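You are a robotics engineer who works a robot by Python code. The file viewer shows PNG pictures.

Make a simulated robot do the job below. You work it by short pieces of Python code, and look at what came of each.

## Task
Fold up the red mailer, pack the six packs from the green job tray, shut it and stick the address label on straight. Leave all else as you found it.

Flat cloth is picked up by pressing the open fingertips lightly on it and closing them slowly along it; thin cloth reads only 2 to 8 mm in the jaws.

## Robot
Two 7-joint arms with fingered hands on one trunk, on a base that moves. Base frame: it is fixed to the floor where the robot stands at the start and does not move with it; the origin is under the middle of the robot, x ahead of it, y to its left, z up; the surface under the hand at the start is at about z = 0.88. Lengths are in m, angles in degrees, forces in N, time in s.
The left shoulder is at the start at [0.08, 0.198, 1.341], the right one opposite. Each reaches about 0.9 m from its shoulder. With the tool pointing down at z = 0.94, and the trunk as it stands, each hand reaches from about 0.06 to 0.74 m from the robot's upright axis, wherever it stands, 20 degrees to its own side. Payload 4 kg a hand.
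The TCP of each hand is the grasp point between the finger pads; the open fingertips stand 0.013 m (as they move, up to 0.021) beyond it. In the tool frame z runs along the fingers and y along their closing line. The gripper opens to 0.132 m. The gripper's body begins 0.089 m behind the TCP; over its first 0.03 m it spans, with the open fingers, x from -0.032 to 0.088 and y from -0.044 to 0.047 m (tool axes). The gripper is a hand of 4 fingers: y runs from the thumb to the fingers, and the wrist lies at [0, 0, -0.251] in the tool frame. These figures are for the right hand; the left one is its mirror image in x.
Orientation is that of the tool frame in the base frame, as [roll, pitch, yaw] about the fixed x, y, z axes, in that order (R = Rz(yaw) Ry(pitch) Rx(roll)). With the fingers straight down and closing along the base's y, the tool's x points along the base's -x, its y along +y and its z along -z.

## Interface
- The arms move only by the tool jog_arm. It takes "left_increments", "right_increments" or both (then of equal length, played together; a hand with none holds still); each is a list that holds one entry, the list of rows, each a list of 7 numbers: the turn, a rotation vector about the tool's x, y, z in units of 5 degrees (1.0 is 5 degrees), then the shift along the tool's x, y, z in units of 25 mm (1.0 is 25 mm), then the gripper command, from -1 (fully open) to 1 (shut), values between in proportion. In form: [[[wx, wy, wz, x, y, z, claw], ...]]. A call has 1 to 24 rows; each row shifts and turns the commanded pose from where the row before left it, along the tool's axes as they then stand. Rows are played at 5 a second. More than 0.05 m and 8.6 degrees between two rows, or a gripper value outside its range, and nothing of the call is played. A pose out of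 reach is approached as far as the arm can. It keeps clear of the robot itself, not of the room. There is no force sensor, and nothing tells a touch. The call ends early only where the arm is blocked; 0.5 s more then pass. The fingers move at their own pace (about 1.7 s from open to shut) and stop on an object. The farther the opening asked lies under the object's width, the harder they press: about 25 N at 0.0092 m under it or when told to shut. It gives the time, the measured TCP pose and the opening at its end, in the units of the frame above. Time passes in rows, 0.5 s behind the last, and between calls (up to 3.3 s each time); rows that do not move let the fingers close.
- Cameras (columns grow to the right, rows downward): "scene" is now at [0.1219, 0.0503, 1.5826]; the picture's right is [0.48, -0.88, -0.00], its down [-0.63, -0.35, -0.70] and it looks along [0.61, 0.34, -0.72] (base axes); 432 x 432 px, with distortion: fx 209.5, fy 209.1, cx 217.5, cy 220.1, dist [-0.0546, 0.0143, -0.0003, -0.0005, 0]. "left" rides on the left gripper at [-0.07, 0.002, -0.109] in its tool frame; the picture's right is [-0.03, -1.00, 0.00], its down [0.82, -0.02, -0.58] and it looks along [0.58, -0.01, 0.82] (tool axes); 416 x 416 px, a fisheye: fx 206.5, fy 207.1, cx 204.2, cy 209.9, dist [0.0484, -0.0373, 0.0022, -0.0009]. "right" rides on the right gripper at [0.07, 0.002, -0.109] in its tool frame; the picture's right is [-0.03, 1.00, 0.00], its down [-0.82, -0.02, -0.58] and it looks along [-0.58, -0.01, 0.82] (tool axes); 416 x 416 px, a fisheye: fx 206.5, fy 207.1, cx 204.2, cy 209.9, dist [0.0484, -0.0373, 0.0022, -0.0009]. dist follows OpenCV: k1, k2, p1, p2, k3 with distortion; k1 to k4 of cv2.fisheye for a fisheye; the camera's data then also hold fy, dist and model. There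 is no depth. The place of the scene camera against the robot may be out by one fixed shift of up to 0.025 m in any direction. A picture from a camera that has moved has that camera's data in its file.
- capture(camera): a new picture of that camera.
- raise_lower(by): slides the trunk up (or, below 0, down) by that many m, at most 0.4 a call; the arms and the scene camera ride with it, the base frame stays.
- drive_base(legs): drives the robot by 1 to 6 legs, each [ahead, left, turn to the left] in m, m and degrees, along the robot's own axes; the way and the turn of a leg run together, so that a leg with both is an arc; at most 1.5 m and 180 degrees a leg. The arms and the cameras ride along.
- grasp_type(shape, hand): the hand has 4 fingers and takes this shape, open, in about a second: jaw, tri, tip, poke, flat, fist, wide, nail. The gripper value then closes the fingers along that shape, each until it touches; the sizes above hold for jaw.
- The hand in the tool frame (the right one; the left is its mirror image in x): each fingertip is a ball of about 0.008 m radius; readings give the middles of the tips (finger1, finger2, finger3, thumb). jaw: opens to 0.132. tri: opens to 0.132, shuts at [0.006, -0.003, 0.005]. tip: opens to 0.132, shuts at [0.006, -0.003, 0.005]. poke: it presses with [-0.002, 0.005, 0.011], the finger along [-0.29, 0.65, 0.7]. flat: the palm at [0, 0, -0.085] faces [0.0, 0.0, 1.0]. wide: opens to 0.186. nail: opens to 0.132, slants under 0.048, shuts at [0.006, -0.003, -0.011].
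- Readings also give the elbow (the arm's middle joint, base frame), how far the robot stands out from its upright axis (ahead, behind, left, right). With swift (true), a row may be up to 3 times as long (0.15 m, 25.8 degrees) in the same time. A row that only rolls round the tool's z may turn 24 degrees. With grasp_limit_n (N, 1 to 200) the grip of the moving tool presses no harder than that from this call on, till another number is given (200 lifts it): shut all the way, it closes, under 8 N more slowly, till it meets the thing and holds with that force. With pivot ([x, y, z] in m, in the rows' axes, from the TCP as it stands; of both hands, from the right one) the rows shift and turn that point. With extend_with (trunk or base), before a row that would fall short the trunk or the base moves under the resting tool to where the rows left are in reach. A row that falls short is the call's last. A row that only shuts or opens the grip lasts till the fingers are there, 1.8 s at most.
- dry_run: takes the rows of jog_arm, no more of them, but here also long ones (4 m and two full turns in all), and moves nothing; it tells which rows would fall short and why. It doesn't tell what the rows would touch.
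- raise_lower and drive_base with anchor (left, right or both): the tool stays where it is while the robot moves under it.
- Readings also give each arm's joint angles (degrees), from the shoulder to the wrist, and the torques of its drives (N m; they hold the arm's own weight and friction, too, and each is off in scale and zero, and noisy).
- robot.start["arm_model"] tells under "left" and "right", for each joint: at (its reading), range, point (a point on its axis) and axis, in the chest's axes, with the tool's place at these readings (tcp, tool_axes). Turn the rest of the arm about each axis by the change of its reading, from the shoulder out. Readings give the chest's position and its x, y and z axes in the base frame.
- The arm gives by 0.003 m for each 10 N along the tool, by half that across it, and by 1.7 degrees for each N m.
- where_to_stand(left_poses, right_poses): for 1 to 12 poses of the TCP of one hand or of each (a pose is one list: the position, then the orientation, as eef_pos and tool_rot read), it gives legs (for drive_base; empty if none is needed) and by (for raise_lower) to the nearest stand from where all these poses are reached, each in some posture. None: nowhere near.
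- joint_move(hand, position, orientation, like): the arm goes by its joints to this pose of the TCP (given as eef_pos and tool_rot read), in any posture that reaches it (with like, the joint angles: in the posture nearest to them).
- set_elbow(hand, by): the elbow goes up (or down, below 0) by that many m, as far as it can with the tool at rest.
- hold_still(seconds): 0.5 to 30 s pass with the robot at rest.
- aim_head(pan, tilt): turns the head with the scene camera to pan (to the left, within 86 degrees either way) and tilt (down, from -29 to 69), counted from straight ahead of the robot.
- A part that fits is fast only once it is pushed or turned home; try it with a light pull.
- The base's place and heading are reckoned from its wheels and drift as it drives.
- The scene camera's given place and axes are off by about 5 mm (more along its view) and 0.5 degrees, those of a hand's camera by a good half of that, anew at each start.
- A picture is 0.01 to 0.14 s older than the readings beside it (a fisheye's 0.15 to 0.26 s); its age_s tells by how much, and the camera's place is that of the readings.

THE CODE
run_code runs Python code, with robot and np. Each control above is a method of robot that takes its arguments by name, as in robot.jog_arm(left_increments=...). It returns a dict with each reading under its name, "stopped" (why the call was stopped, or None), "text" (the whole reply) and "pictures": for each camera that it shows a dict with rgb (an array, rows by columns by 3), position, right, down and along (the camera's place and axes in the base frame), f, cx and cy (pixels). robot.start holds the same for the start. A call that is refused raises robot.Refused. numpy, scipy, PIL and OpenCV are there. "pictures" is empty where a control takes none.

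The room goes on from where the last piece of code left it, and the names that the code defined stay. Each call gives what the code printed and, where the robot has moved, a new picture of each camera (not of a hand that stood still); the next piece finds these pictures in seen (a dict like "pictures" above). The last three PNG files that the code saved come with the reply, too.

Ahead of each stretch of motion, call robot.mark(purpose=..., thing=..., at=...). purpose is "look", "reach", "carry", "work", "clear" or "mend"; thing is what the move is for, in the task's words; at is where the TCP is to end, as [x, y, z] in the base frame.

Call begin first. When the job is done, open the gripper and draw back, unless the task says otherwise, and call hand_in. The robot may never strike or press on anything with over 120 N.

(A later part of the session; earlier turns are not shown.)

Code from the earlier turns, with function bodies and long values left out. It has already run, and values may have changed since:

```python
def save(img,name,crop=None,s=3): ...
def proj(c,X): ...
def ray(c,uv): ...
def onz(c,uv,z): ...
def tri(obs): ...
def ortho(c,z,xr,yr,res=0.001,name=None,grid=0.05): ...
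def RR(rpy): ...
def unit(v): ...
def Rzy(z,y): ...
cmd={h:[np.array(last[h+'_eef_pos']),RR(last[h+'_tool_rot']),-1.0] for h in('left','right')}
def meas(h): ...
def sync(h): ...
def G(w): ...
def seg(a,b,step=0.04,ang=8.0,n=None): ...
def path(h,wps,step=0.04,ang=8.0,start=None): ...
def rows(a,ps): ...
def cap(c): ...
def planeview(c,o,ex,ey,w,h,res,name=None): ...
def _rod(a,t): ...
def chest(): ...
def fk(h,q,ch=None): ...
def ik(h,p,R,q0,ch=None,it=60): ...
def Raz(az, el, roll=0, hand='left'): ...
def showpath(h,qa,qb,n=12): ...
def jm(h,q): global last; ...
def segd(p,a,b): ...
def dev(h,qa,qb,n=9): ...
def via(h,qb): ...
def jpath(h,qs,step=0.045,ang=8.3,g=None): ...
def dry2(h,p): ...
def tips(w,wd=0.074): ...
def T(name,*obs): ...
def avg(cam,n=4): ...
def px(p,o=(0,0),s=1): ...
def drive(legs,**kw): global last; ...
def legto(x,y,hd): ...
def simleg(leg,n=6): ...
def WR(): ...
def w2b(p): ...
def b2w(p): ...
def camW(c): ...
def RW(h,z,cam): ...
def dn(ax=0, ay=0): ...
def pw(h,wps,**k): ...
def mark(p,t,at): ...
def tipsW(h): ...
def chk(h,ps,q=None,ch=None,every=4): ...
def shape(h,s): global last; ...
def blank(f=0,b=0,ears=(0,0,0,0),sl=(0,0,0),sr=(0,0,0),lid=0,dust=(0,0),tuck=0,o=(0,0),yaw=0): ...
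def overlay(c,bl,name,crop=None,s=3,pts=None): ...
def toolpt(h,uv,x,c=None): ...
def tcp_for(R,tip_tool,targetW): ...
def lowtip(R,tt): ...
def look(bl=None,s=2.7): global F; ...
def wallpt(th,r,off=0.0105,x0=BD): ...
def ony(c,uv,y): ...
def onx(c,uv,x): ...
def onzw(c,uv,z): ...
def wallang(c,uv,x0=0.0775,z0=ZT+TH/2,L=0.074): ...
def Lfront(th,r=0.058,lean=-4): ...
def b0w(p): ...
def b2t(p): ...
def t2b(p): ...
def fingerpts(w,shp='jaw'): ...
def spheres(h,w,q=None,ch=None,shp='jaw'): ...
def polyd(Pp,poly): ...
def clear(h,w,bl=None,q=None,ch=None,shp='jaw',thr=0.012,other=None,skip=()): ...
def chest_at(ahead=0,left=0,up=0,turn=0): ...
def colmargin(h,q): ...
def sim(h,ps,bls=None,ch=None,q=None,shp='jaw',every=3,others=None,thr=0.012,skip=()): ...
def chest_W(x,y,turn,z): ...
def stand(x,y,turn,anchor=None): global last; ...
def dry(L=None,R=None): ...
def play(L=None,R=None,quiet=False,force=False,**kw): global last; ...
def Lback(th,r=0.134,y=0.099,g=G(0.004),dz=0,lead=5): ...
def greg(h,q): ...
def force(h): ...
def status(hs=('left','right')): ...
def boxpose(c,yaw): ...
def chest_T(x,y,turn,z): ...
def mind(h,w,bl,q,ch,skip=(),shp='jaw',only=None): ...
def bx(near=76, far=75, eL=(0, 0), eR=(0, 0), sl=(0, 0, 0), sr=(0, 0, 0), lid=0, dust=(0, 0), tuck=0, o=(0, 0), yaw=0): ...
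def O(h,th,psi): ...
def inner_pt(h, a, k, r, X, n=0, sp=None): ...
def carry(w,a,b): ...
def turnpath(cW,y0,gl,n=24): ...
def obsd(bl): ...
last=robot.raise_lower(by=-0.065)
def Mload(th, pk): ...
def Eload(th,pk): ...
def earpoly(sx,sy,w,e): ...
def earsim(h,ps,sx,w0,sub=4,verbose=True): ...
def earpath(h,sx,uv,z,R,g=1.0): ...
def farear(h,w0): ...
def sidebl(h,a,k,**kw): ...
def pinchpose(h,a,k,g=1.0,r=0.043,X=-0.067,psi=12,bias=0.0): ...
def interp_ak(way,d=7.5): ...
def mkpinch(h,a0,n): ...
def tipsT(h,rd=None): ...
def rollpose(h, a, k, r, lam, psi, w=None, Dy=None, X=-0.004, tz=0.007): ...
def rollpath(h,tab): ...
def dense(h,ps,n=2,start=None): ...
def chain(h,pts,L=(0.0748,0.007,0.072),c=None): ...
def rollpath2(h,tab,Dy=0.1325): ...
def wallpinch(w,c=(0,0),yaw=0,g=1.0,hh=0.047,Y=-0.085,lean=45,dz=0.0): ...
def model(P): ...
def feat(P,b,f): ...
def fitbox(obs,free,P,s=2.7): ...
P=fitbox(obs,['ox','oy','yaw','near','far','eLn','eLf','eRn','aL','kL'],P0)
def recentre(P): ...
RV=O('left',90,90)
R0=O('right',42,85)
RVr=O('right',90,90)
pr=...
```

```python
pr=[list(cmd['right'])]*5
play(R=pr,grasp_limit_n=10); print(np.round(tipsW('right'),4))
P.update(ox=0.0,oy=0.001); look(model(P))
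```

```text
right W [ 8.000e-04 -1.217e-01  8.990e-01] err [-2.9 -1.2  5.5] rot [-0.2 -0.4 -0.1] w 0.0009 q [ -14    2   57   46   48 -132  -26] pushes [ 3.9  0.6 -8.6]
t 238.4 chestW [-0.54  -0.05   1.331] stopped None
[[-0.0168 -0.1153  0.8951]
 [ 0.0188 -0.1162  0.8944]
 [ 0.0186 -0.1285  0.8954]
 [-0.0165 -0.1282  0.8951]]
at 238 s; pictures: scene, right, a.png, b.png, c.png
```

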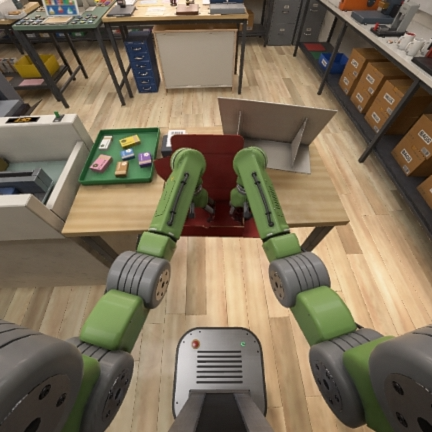

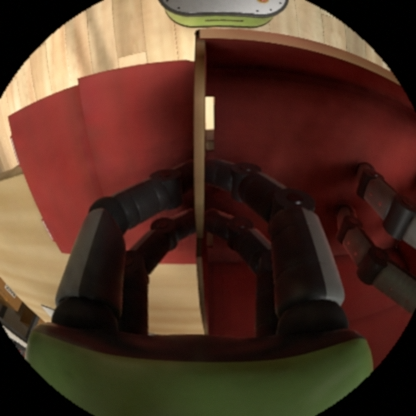

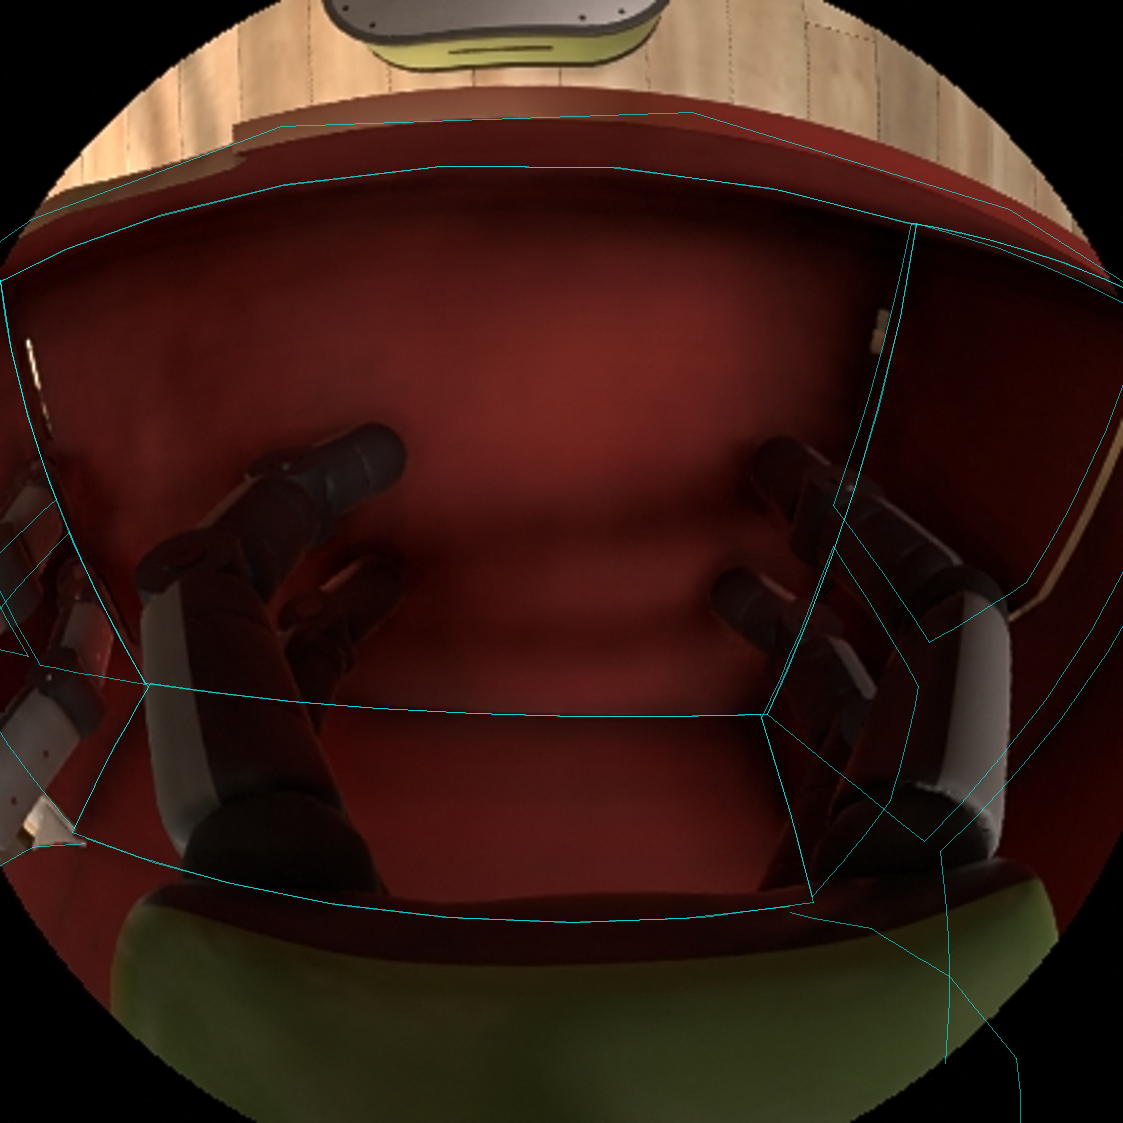

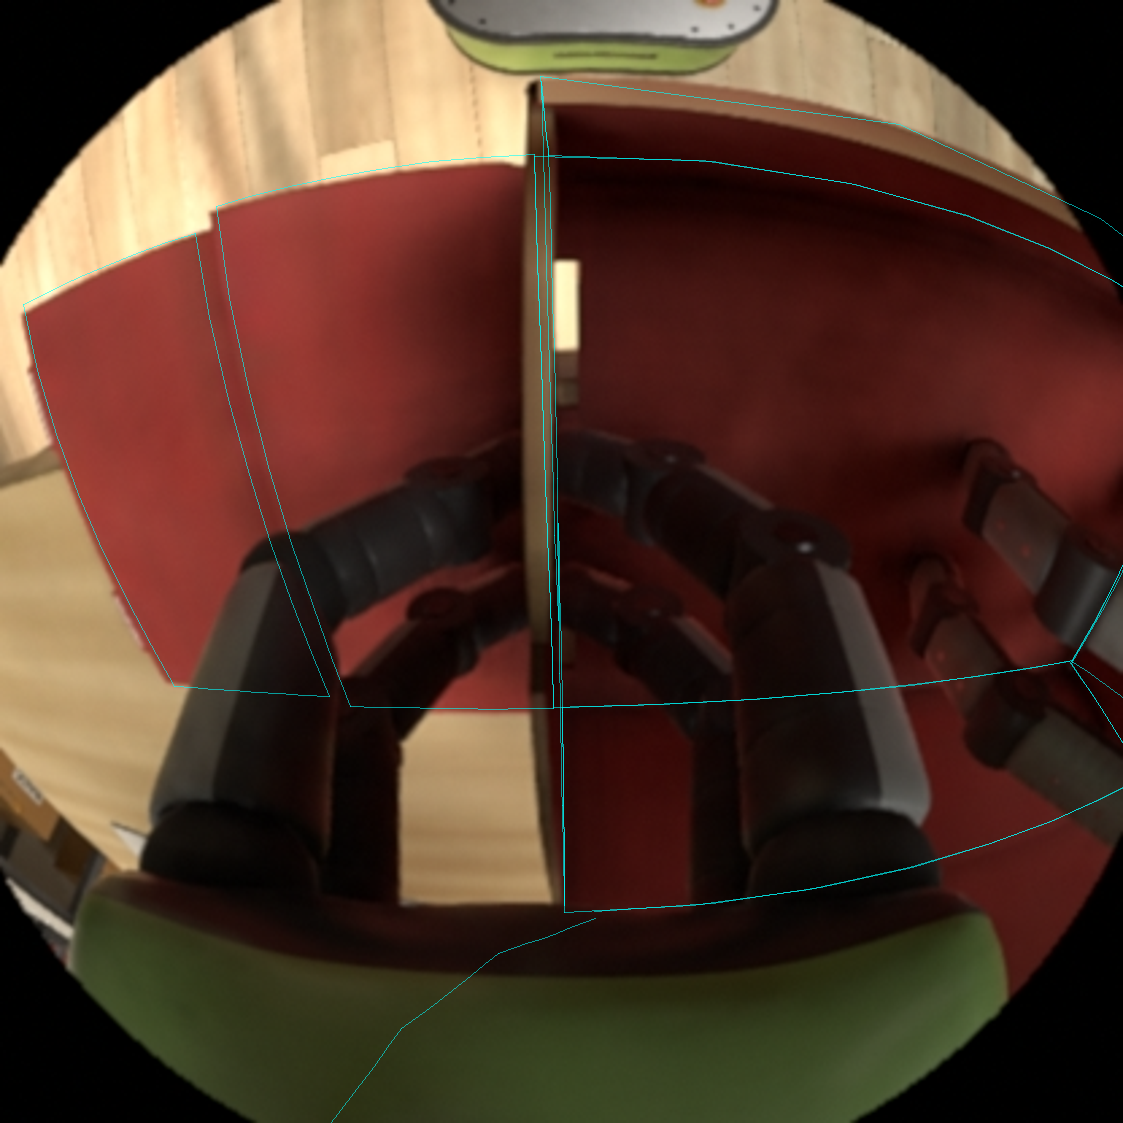

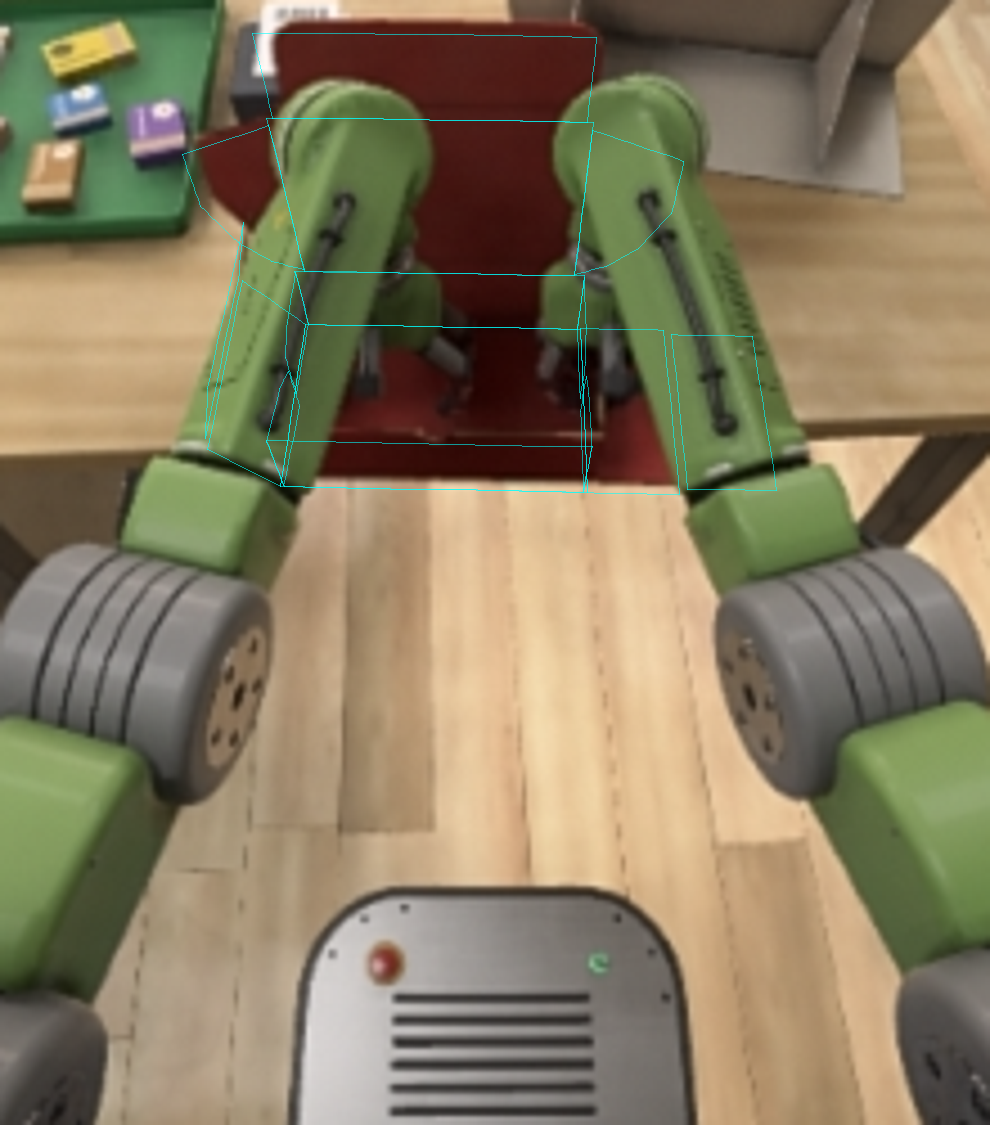

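```python
tab=[(53.5,52,0.055,46,88,0.04,None),(68,54,0.055,40,88,0.045,None),(80,60,0.055,33,88,None,0.152),(89,68,0.055,28,88,None,0.141),(90,85,0.055,24,88,None,0.137),(90,100,0.055,20,88,None,0.137),(90,115,0.055,17,88,None,0.136)]
ps=rollpath('left',tab)
p0=b2w(ps[0][0])
pl=pw('left',[([0.0,0.04,0.90],RV,G(0.07),{'n':2}),([-0.002,0.05,0.99],O('left',84,90),G(0.04),{'n':3}),([-0.004,0.11,1.05],O('left',68,89),None,{'n':3}),([-0.004,0.19,1.05],O('left',52,88),None,{'n':3}),(p0+[0,0.022,0.025],ps[0][1],None,{'n':2}),(p0+[0,0.008,0.002],ps[0][1],None,{'n':1})])
pr=pw('right',[([0.0037,-0.1205,0.883],RVr,1.0,{'n':2})])
pl=[list(cmd['left'])]+pl
b=model(P)
sim('left',pl,b,every=4,skip=('base',))
Q=sim('left',dense('left',ps,1,start=pl[-1]),[bx(90,90,eL=(92,90),eR=(90,90),sl=(t[0],t[1]/2,t[1]/2)) for t in tab],every=1)
```

```text
53.5 52 U [0.163 1.001] D [0.201 0.961] w 0.040
68 54 U [0.129 1.007] D [0.176 0.968] w 0.045
80 60 U [0.097 1.002] D [0.152 0.966] w 0.049
89 68 U [0.073 0.99 ] D [0.141 0.954] w 0.060
90 85 U [0.064 0.973] D [0.137 0.94 ] w 0.064
90 100 U [0.062 0.958] D [0.137 0.93 ] w 0.064
90 115 U [0.063 0.943] D [0.136 0.92 ] w 0.060
l 0 [-0.003  0.043  0.879] [ -14    0   64   34   42 -121  -36]   tip-table -8
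l 1 [-0.001  0.042  0.89 ] [ -14    0   65   33   43 -123  -35]   tip-table -3
l 2 [0.   0.04 0.9 ] [ -14    1   66   33   44 -125  -33]   tip-table 8
l 4 [-0.001  0.047  0.96 ] [ -11   -1   77   30   54 -134  -29]   
l 8 [-0.004  0.11   1.05 ] [   6   -1   92   20   82 -145  -30]   
l 9 [-0.004  0.137  1.05 ] [  12    0   91   18   88 -146  -34]   tip-innerR 10
l 12 [-0.004  0.199  1.03 ] [  25   10   80   10  101 -147  -44]   
l 14 [-0.004  0.193  0.986] [  25   10   71   14  100 -142  -50]   tip-innerR 7
l 0 [-0.004  0.185  0.984] [  25    8   71   14   99 -141  -51]   tip-innerR 0
l 1 [-0.004  0.155  0.991] [  19    2   78   19   93 -139  -47]   tip-innerR -1
l 2 [-0.004  0.127  0.988] [  13   -3   81   25   85 -136  -44]   tip-outerR 11 | tip-innerR -1
l 3 [-0.004  0.109  0.976] [   9   -6   81   29   78 -133  -43]   tip-outerR 8 | tip-innerR -1
l 4 [-0.004  0.102  0.961] [   6   -7   79   31   72 -131  -43]   tip-frontearR 10 | tip-backearR 9 | tip-outerR 5 | tip-innerR -1
l 5 [-0.004  0.101  0.948] [   4   -7   78   33   67 -129  -43]   tip-frontearR 10 | tip-backearR 9 | tip-outerR 5 | tip-innerR -1
l 6 [-0.004  0.101  0.936] [   2   -7   76   35   63 -128  -44]   tip-frontearR 9 | tip-backearR 8 | tip-outerR 4 | tip-innerR -1
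at 238 s; pictures: none, as the robot has not moved
```

```python
pl2=pl+dense('left',ps[:5],2,start=pl[-1])
mark('work','left side wall of the mailer',b2w(pl2[-1][0]))
play(L=pl2,R=pr); print(np.round(tipsW('left'),4)); print(np.round(tipsW('right'),4))
P.update(aL=90,kL=85,eLn=90); look(model(P))
```

```text
left W [-0.004   0.104   0.9614] err [0.2 1.5 0.7] rot [-0.3 -0.1  0.2] w 0.0638 q [   6   -7   78   36   75 -134  -40] pushes [-0.9  0.1 -0.5]
right W [ 0.0042 -0.1201  0.8954] err [ 0.5  0.4 12.4] rot [-0.2 -0.5 -0. ] w 0.0018 q [ -14    2   58   44   47 -130  -28] pushes [  5.7   1.3 -25. ]
t 245.1 chestW [-0.538 -0.05   1.33 ] stopped None
[[-0.0215  0.0635  0.9734]
 [ 0.0146  0.0666  0.9735]
 [ 0.0142  0.1383  0.9412]
 [-0.022   0.1386  0.9402]]
[[-0.014  -0.1134  0.8913]
 [ 0.0223 -0.1145  0.8908]
 [ 0.0221 -0.1268  0.8919]
 [-0.0134 -0.1247  0.891 ]]
at 245 s; pictures: scene, right, left, a.png, b.png, c.png
```

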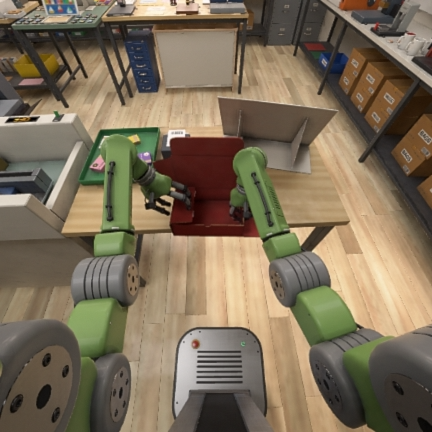

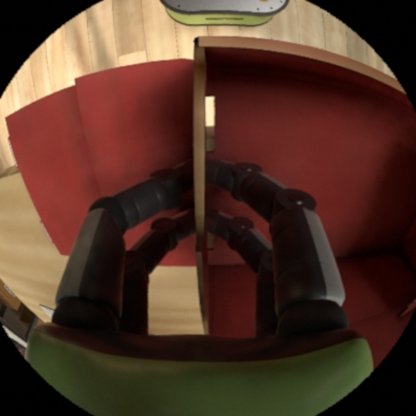

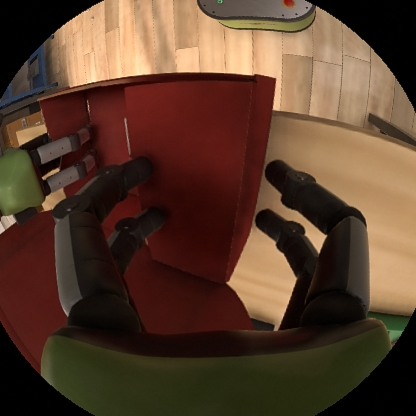

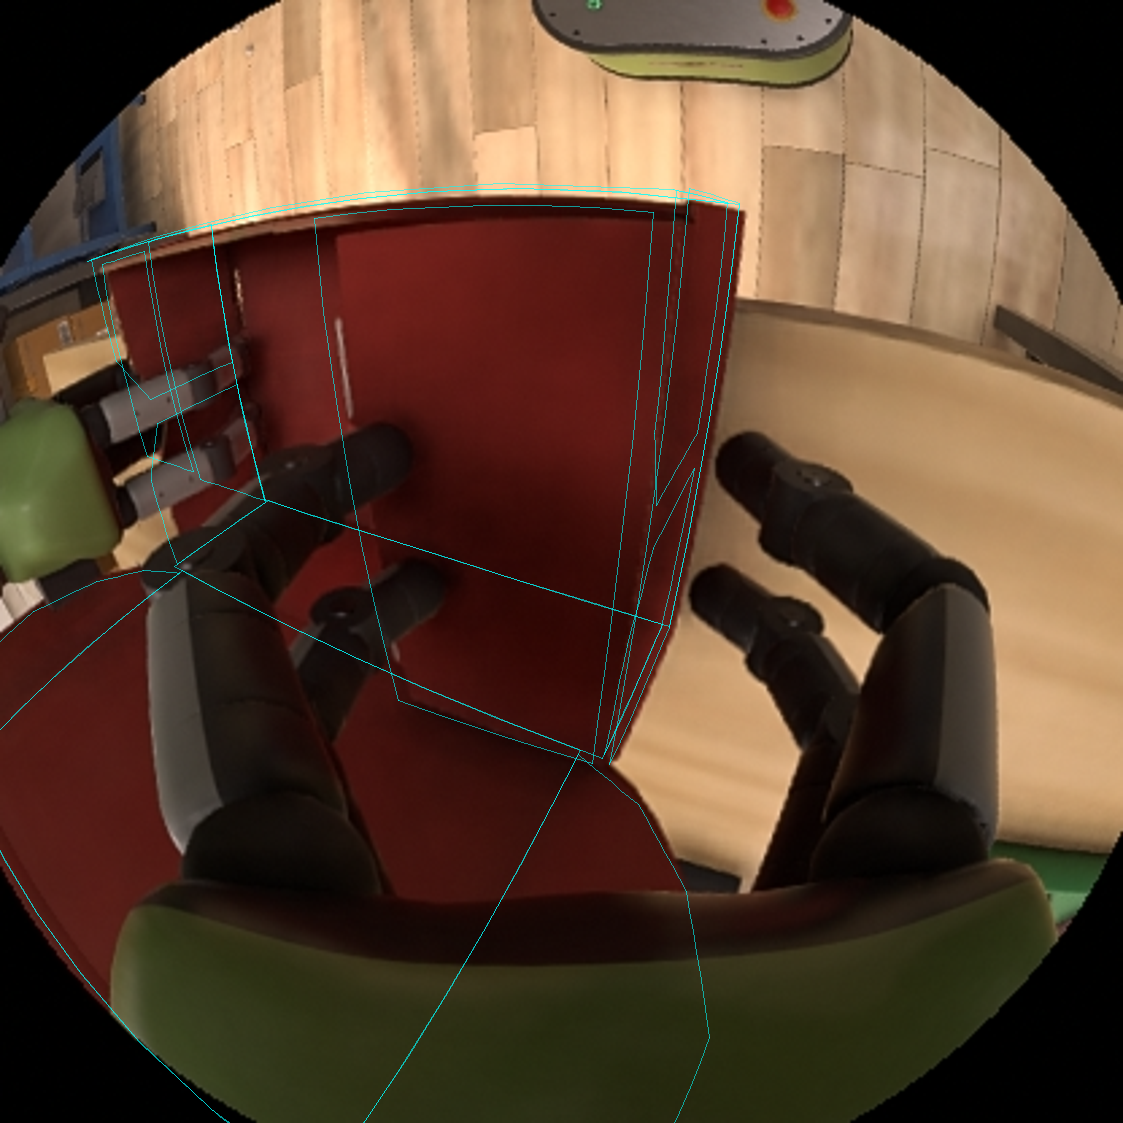

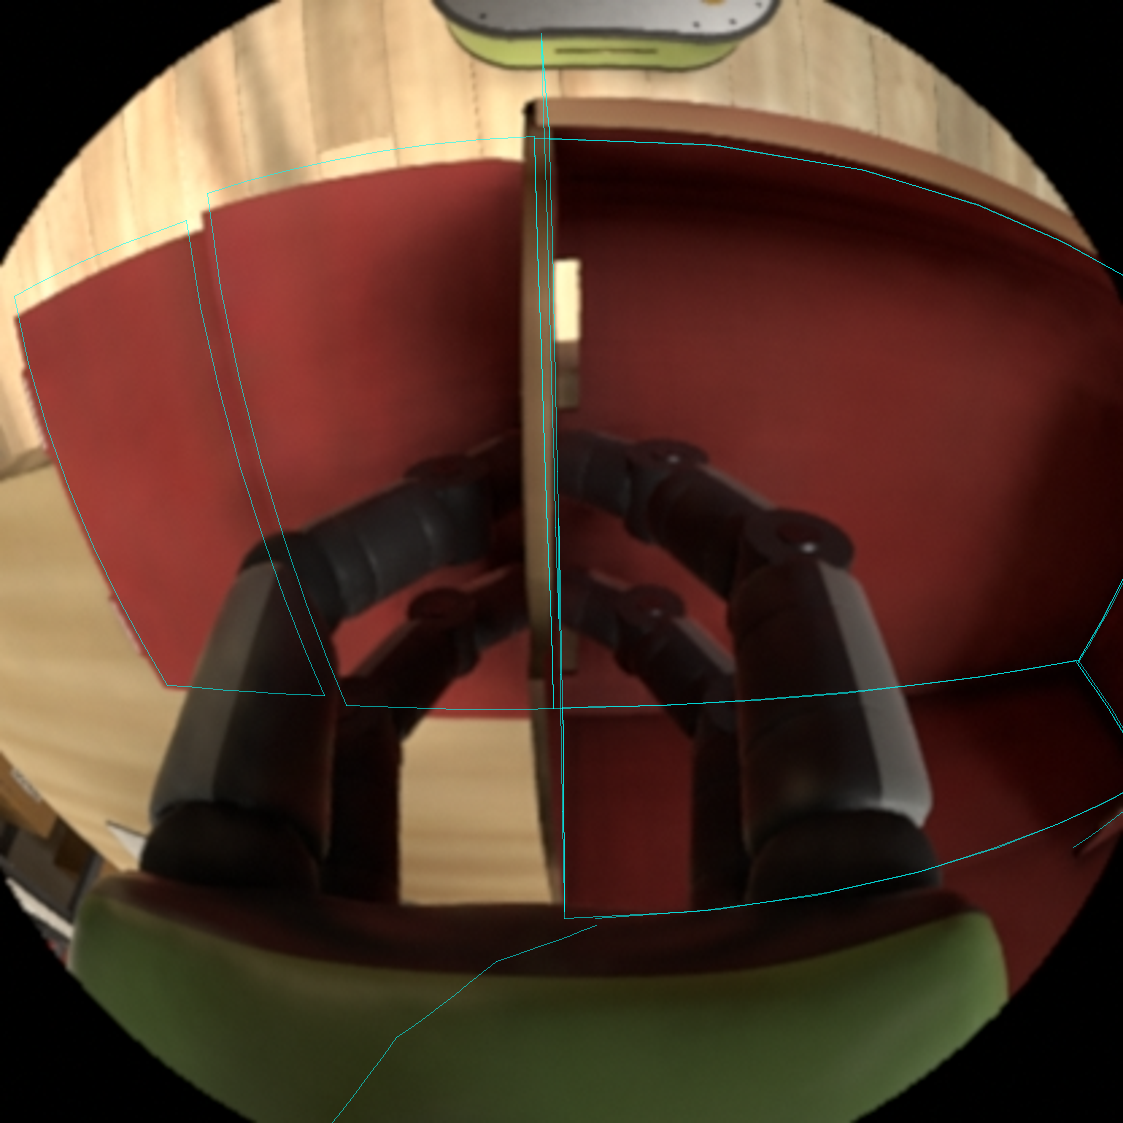

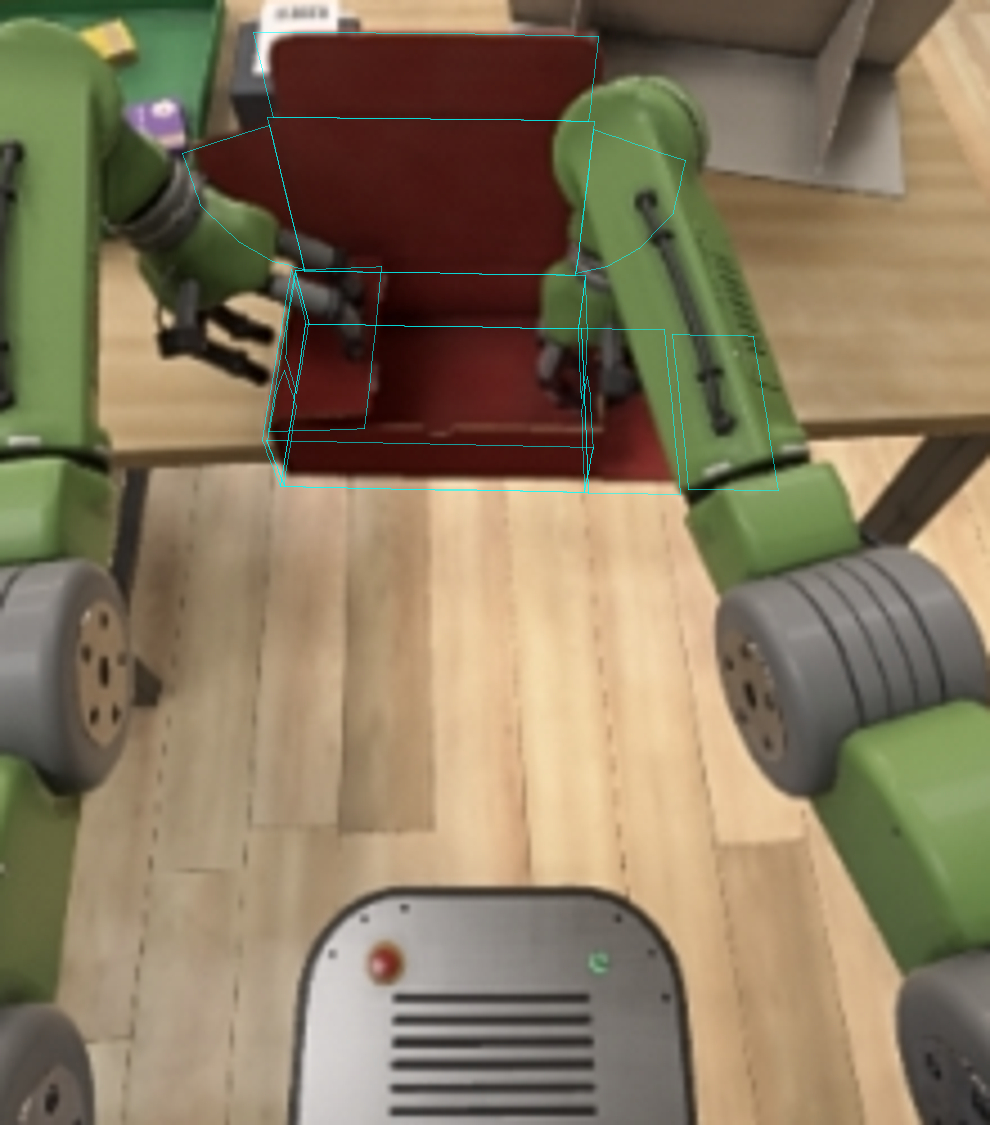

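```python
P.update(ox=0.004,oy=0.002); recentre(P)
tab=[(90,100,0.055,20,88,None,0.137),(90,115,0.055,17,88,None,0.136),(90,130,0.055,13,89,None,0.135),(90,145,0.055,8,90,None,0.134),(90,158,0.055,4,90,None,0.134)]
ps=rollpath('left',tab)
pl=dense('left',ps,2)
mark('work','left inner wall of the mailer',b2w(pl[-1][0]))
play(L=pl); print(np.round(tipsW('left'),4))
P.update(aL=90,kL=158); look(model(P))
```

```text
90 100 U [0.062 0.958] D [0.137 0.93 ] w 0.064
90 115 U [0.063 0.943] D [0.136 0.92 ] w 0.060
90 130 U [0.069 0.928] D [0.135 0.913] w 0.052
90 145 U [0.077 0.916] D [0.134 0.908] w 0.041
90 158 U [0.087 0.907] D [0.134 0.904] w 0.031
left W [-0.0053  0.1106  0.9111] err [-1.3 -0.1  0.8] rot [-0.1 -0.1  0.3] w 0.0317 q [  -3   -3   68   40   52 -131  -39] pushes [-0.6  1.5 -1.9]
t 247.6 chestW [-0.543 -0.052  1.329] stopped None
[[-0.0231  0.0872  0.9072]
 [ 0.0125  0.0874  0.9079]
 [ 0.0122  0.1319  0.9048]
 [-0.0241  0.1338  0.9044]]
at 248 s; pictures: scene, left, a.png, b.png, c.png
```

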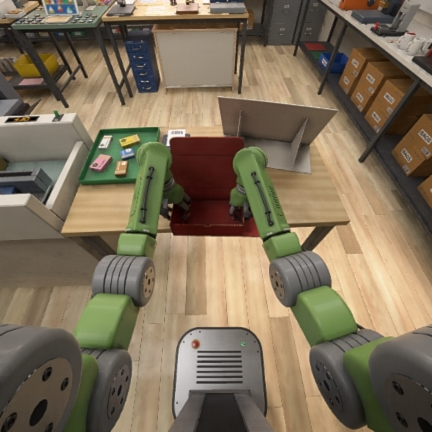

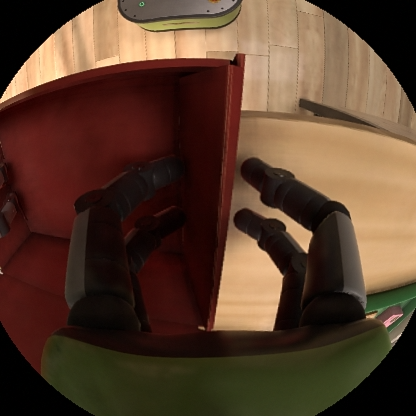

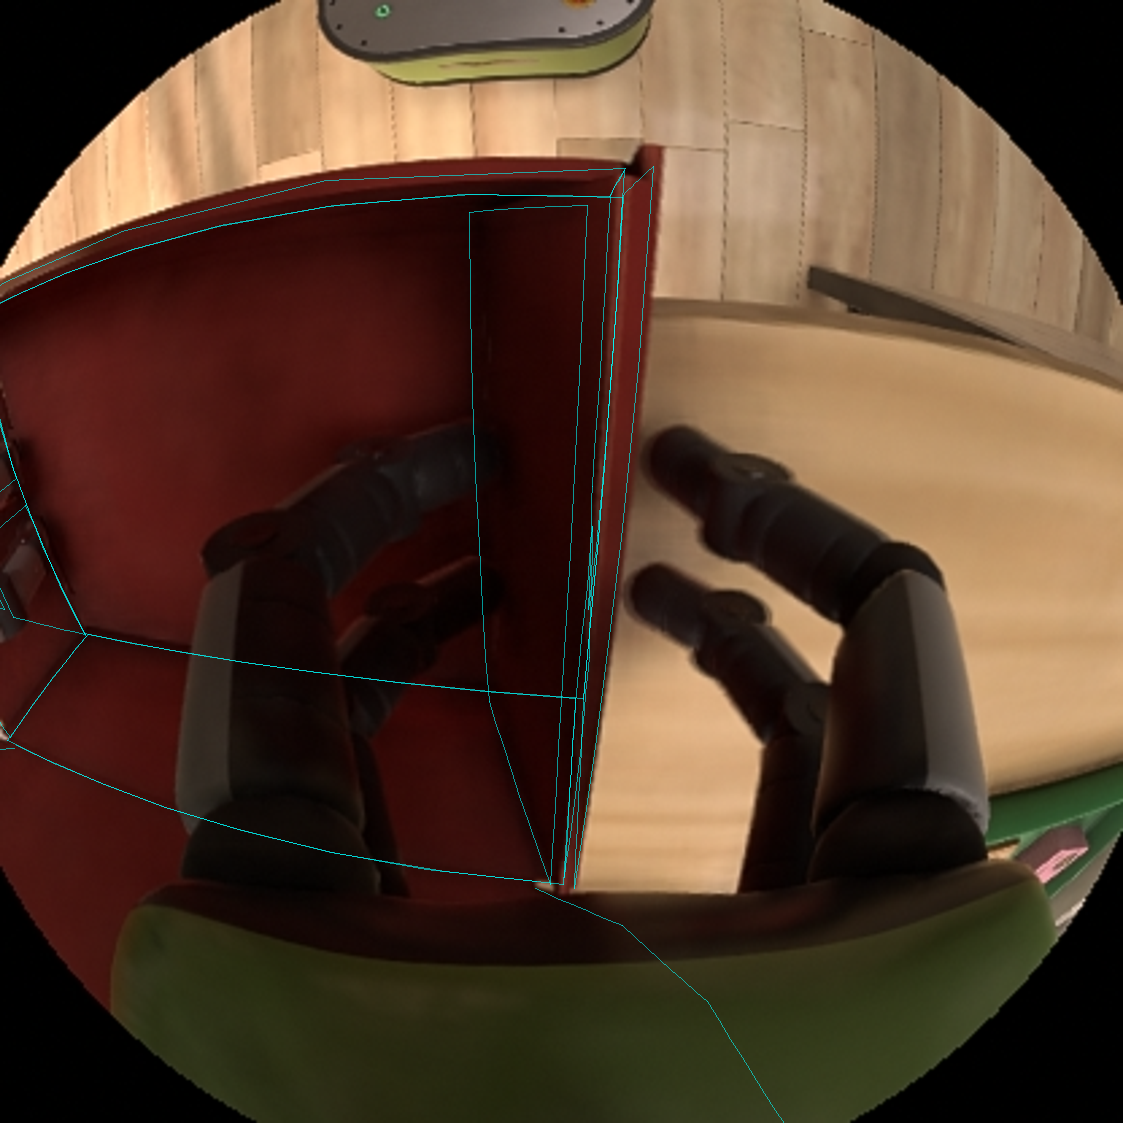

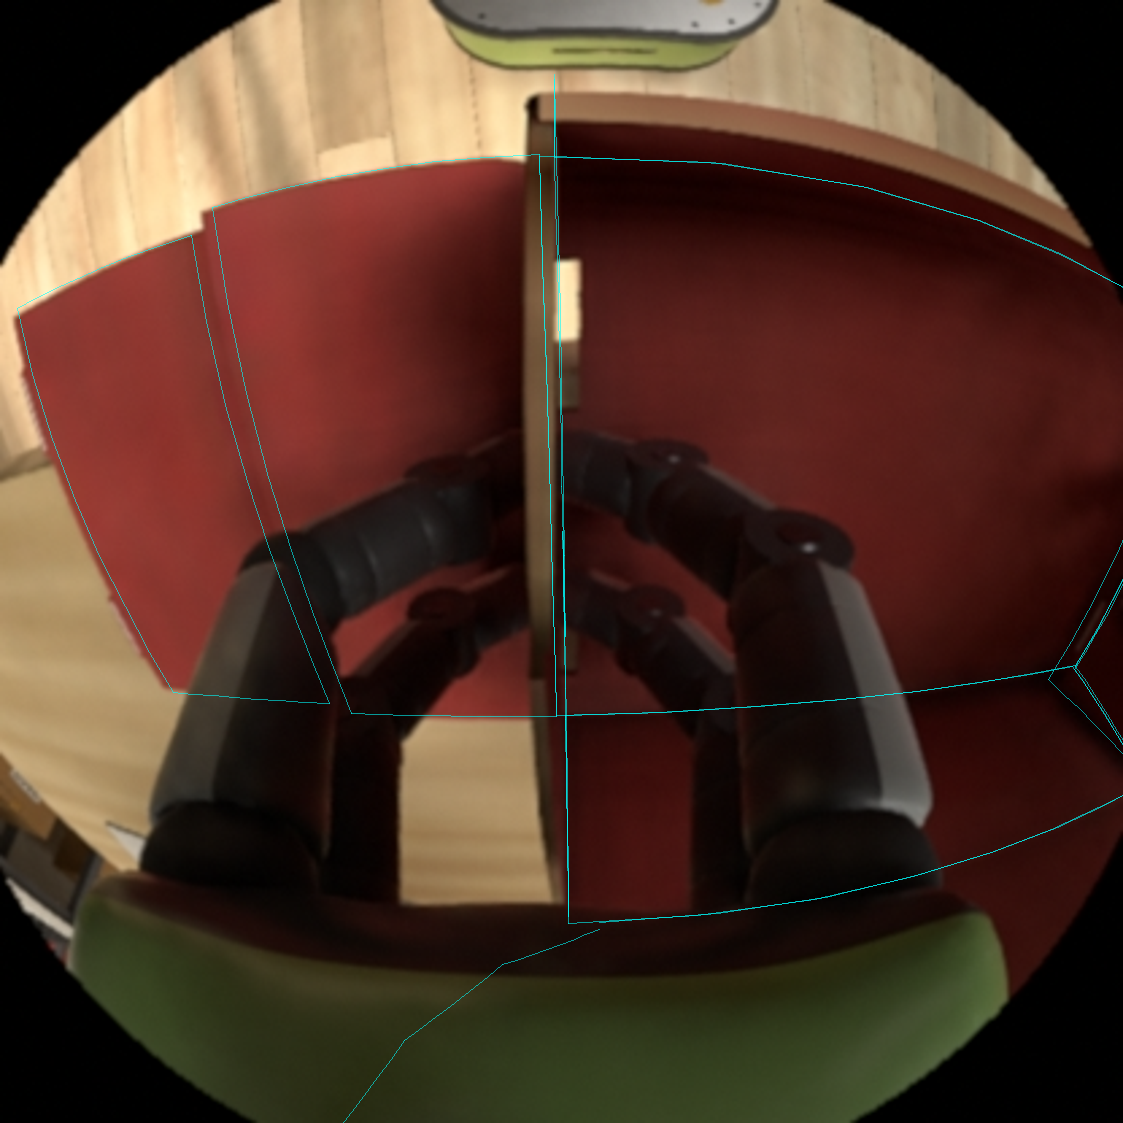

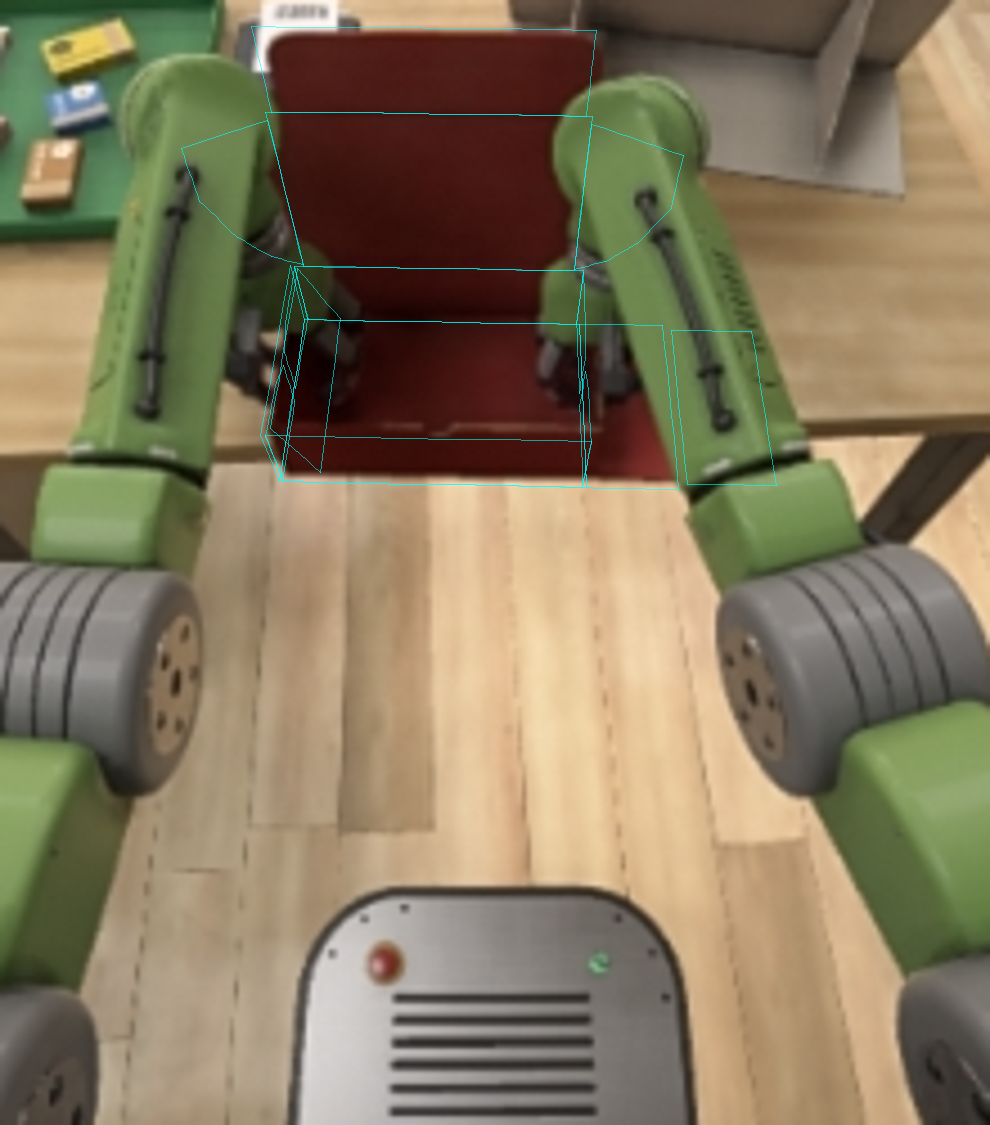

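```python
RV=O('left',90,90)
pl=pw('left',[([0.0,0.1155,0.907],O('left',88,90),G(0.019),{'n':2}),([0.0,0.12,0.906],RV,G(0.008),{'n':2}),(None,None,1.0,{'n':1}),(None,None,1.0,{'n':2})])
mark('work','left inner wall of the mailer',b2w(pl[-1][0]))
play(L=pl); print(np.round(tipsW('left'),4)); print(last['text']); print([k for k in last.keys()])
P.update(aL=90,kL=180); look(model(P))
```

```text
left W [-0.0013  0.1176  0.9038] err [-1.3 -2.4 -2.2] rot [-0.3  0.1  0.2] w 0.0208 q [  -4   -2   66   40   48 -131  -39] pushes [1.3 7.2 2. ]
t 249.4 chestW [-0.543 -0.053  1.33 ] stopped None
[[-0.0195  0.1049  0.9006]
 [ 0.0173  0.1045  0.9018]
 [ 0.0174  0.1241  0.9041]
 [-0.0192  0.1257  0.9034]]
time: 249.4
left_eef_pos: [0.991, 0.3706, 0.9038]
left_tool_rot: [179.7, 0.1, -169.5]
left_gripper_width: 0.0208
left_shape: jaw
left_fingertips: [[-0.0182, 0.0126, 0.0033], [0.0186, 0.0132, 0.002], [0.0187, -0.0064, -0.0004], [-0.0179, -0.0081, 0.0004]]
left_joint angles: [-4.3, -1.7, 65.5, 39.9, 47.9, -130.7, -39.1]
left_joint torques: [3.96, 11.82, 13.59, 6.66, -1.74, -1.03, -0.12]
left_elbow: [1.2911, 0.4038, 1.1187]
right_eef_pos: [0.9462, 0.6057, 0.8954]
right_tool_rot: [179.8, 0.7, 10.1]
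right_gripper_width: 0.0018
right_shape: jaw
right_fingertips: [[0.0183, 0.0067, 0.0039], [-0.018, 0.0056, 0.0047], [-0.0178, -0.0067, 0.0037], [0.0177, -0.0046, 0.0043]]
right_joint angles: [-14.5, 1.5, 59.0, 43.0, 46.5, -129.3, -27.8]
right_joint torques: [0.89, 2.44, 2.28, -0.82, -0.74, 0.05, -0.19]
right_elbow: [1.2209, 0.7403, 1.1082]
left joints allow a turn about the tool's z of: [150.0, -220.0]
trunk travel left (down, up): [-0.742, 0.098]
robot x, y, heading: [1.4955, 0.6391, -168.5]
stands out: [0.605, 0.275, 0.275, 0.281]
chest position: [1.4936, 0.6349, 1.3296]
chest axes: [[-0.9804, -0.1972, 0.0008], [0.1972, -0.9804, 0.0003], [0.0007, 0.0004, 1.0]]
head pan, tilt: [0.1, 58.0]
['stopped', 'text', 'time', 'left_eef_pos', 'left_tool_rot', 'left_gripper_width', 'left_shape', 'left_fingertips', 'left_joint angles', 'left_joint torques', 'left_elbow', 'right_eef_pos', 'right_tool_rot', 'right_gripper_width', 'right_shape', 'right_fingertips', 'right_joint angles', 'right_joint torques', 'right_elbow', "left joints allow a turn about the tool's z of", 'trunk travel left (down, up)', 'robot x, y, heading', 'stands out', 'chest position', 'chest axes', 'head pan, tilt', 'pictures']
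at 249 s; pictures: scene, left, a.png, b.png, c.png
```

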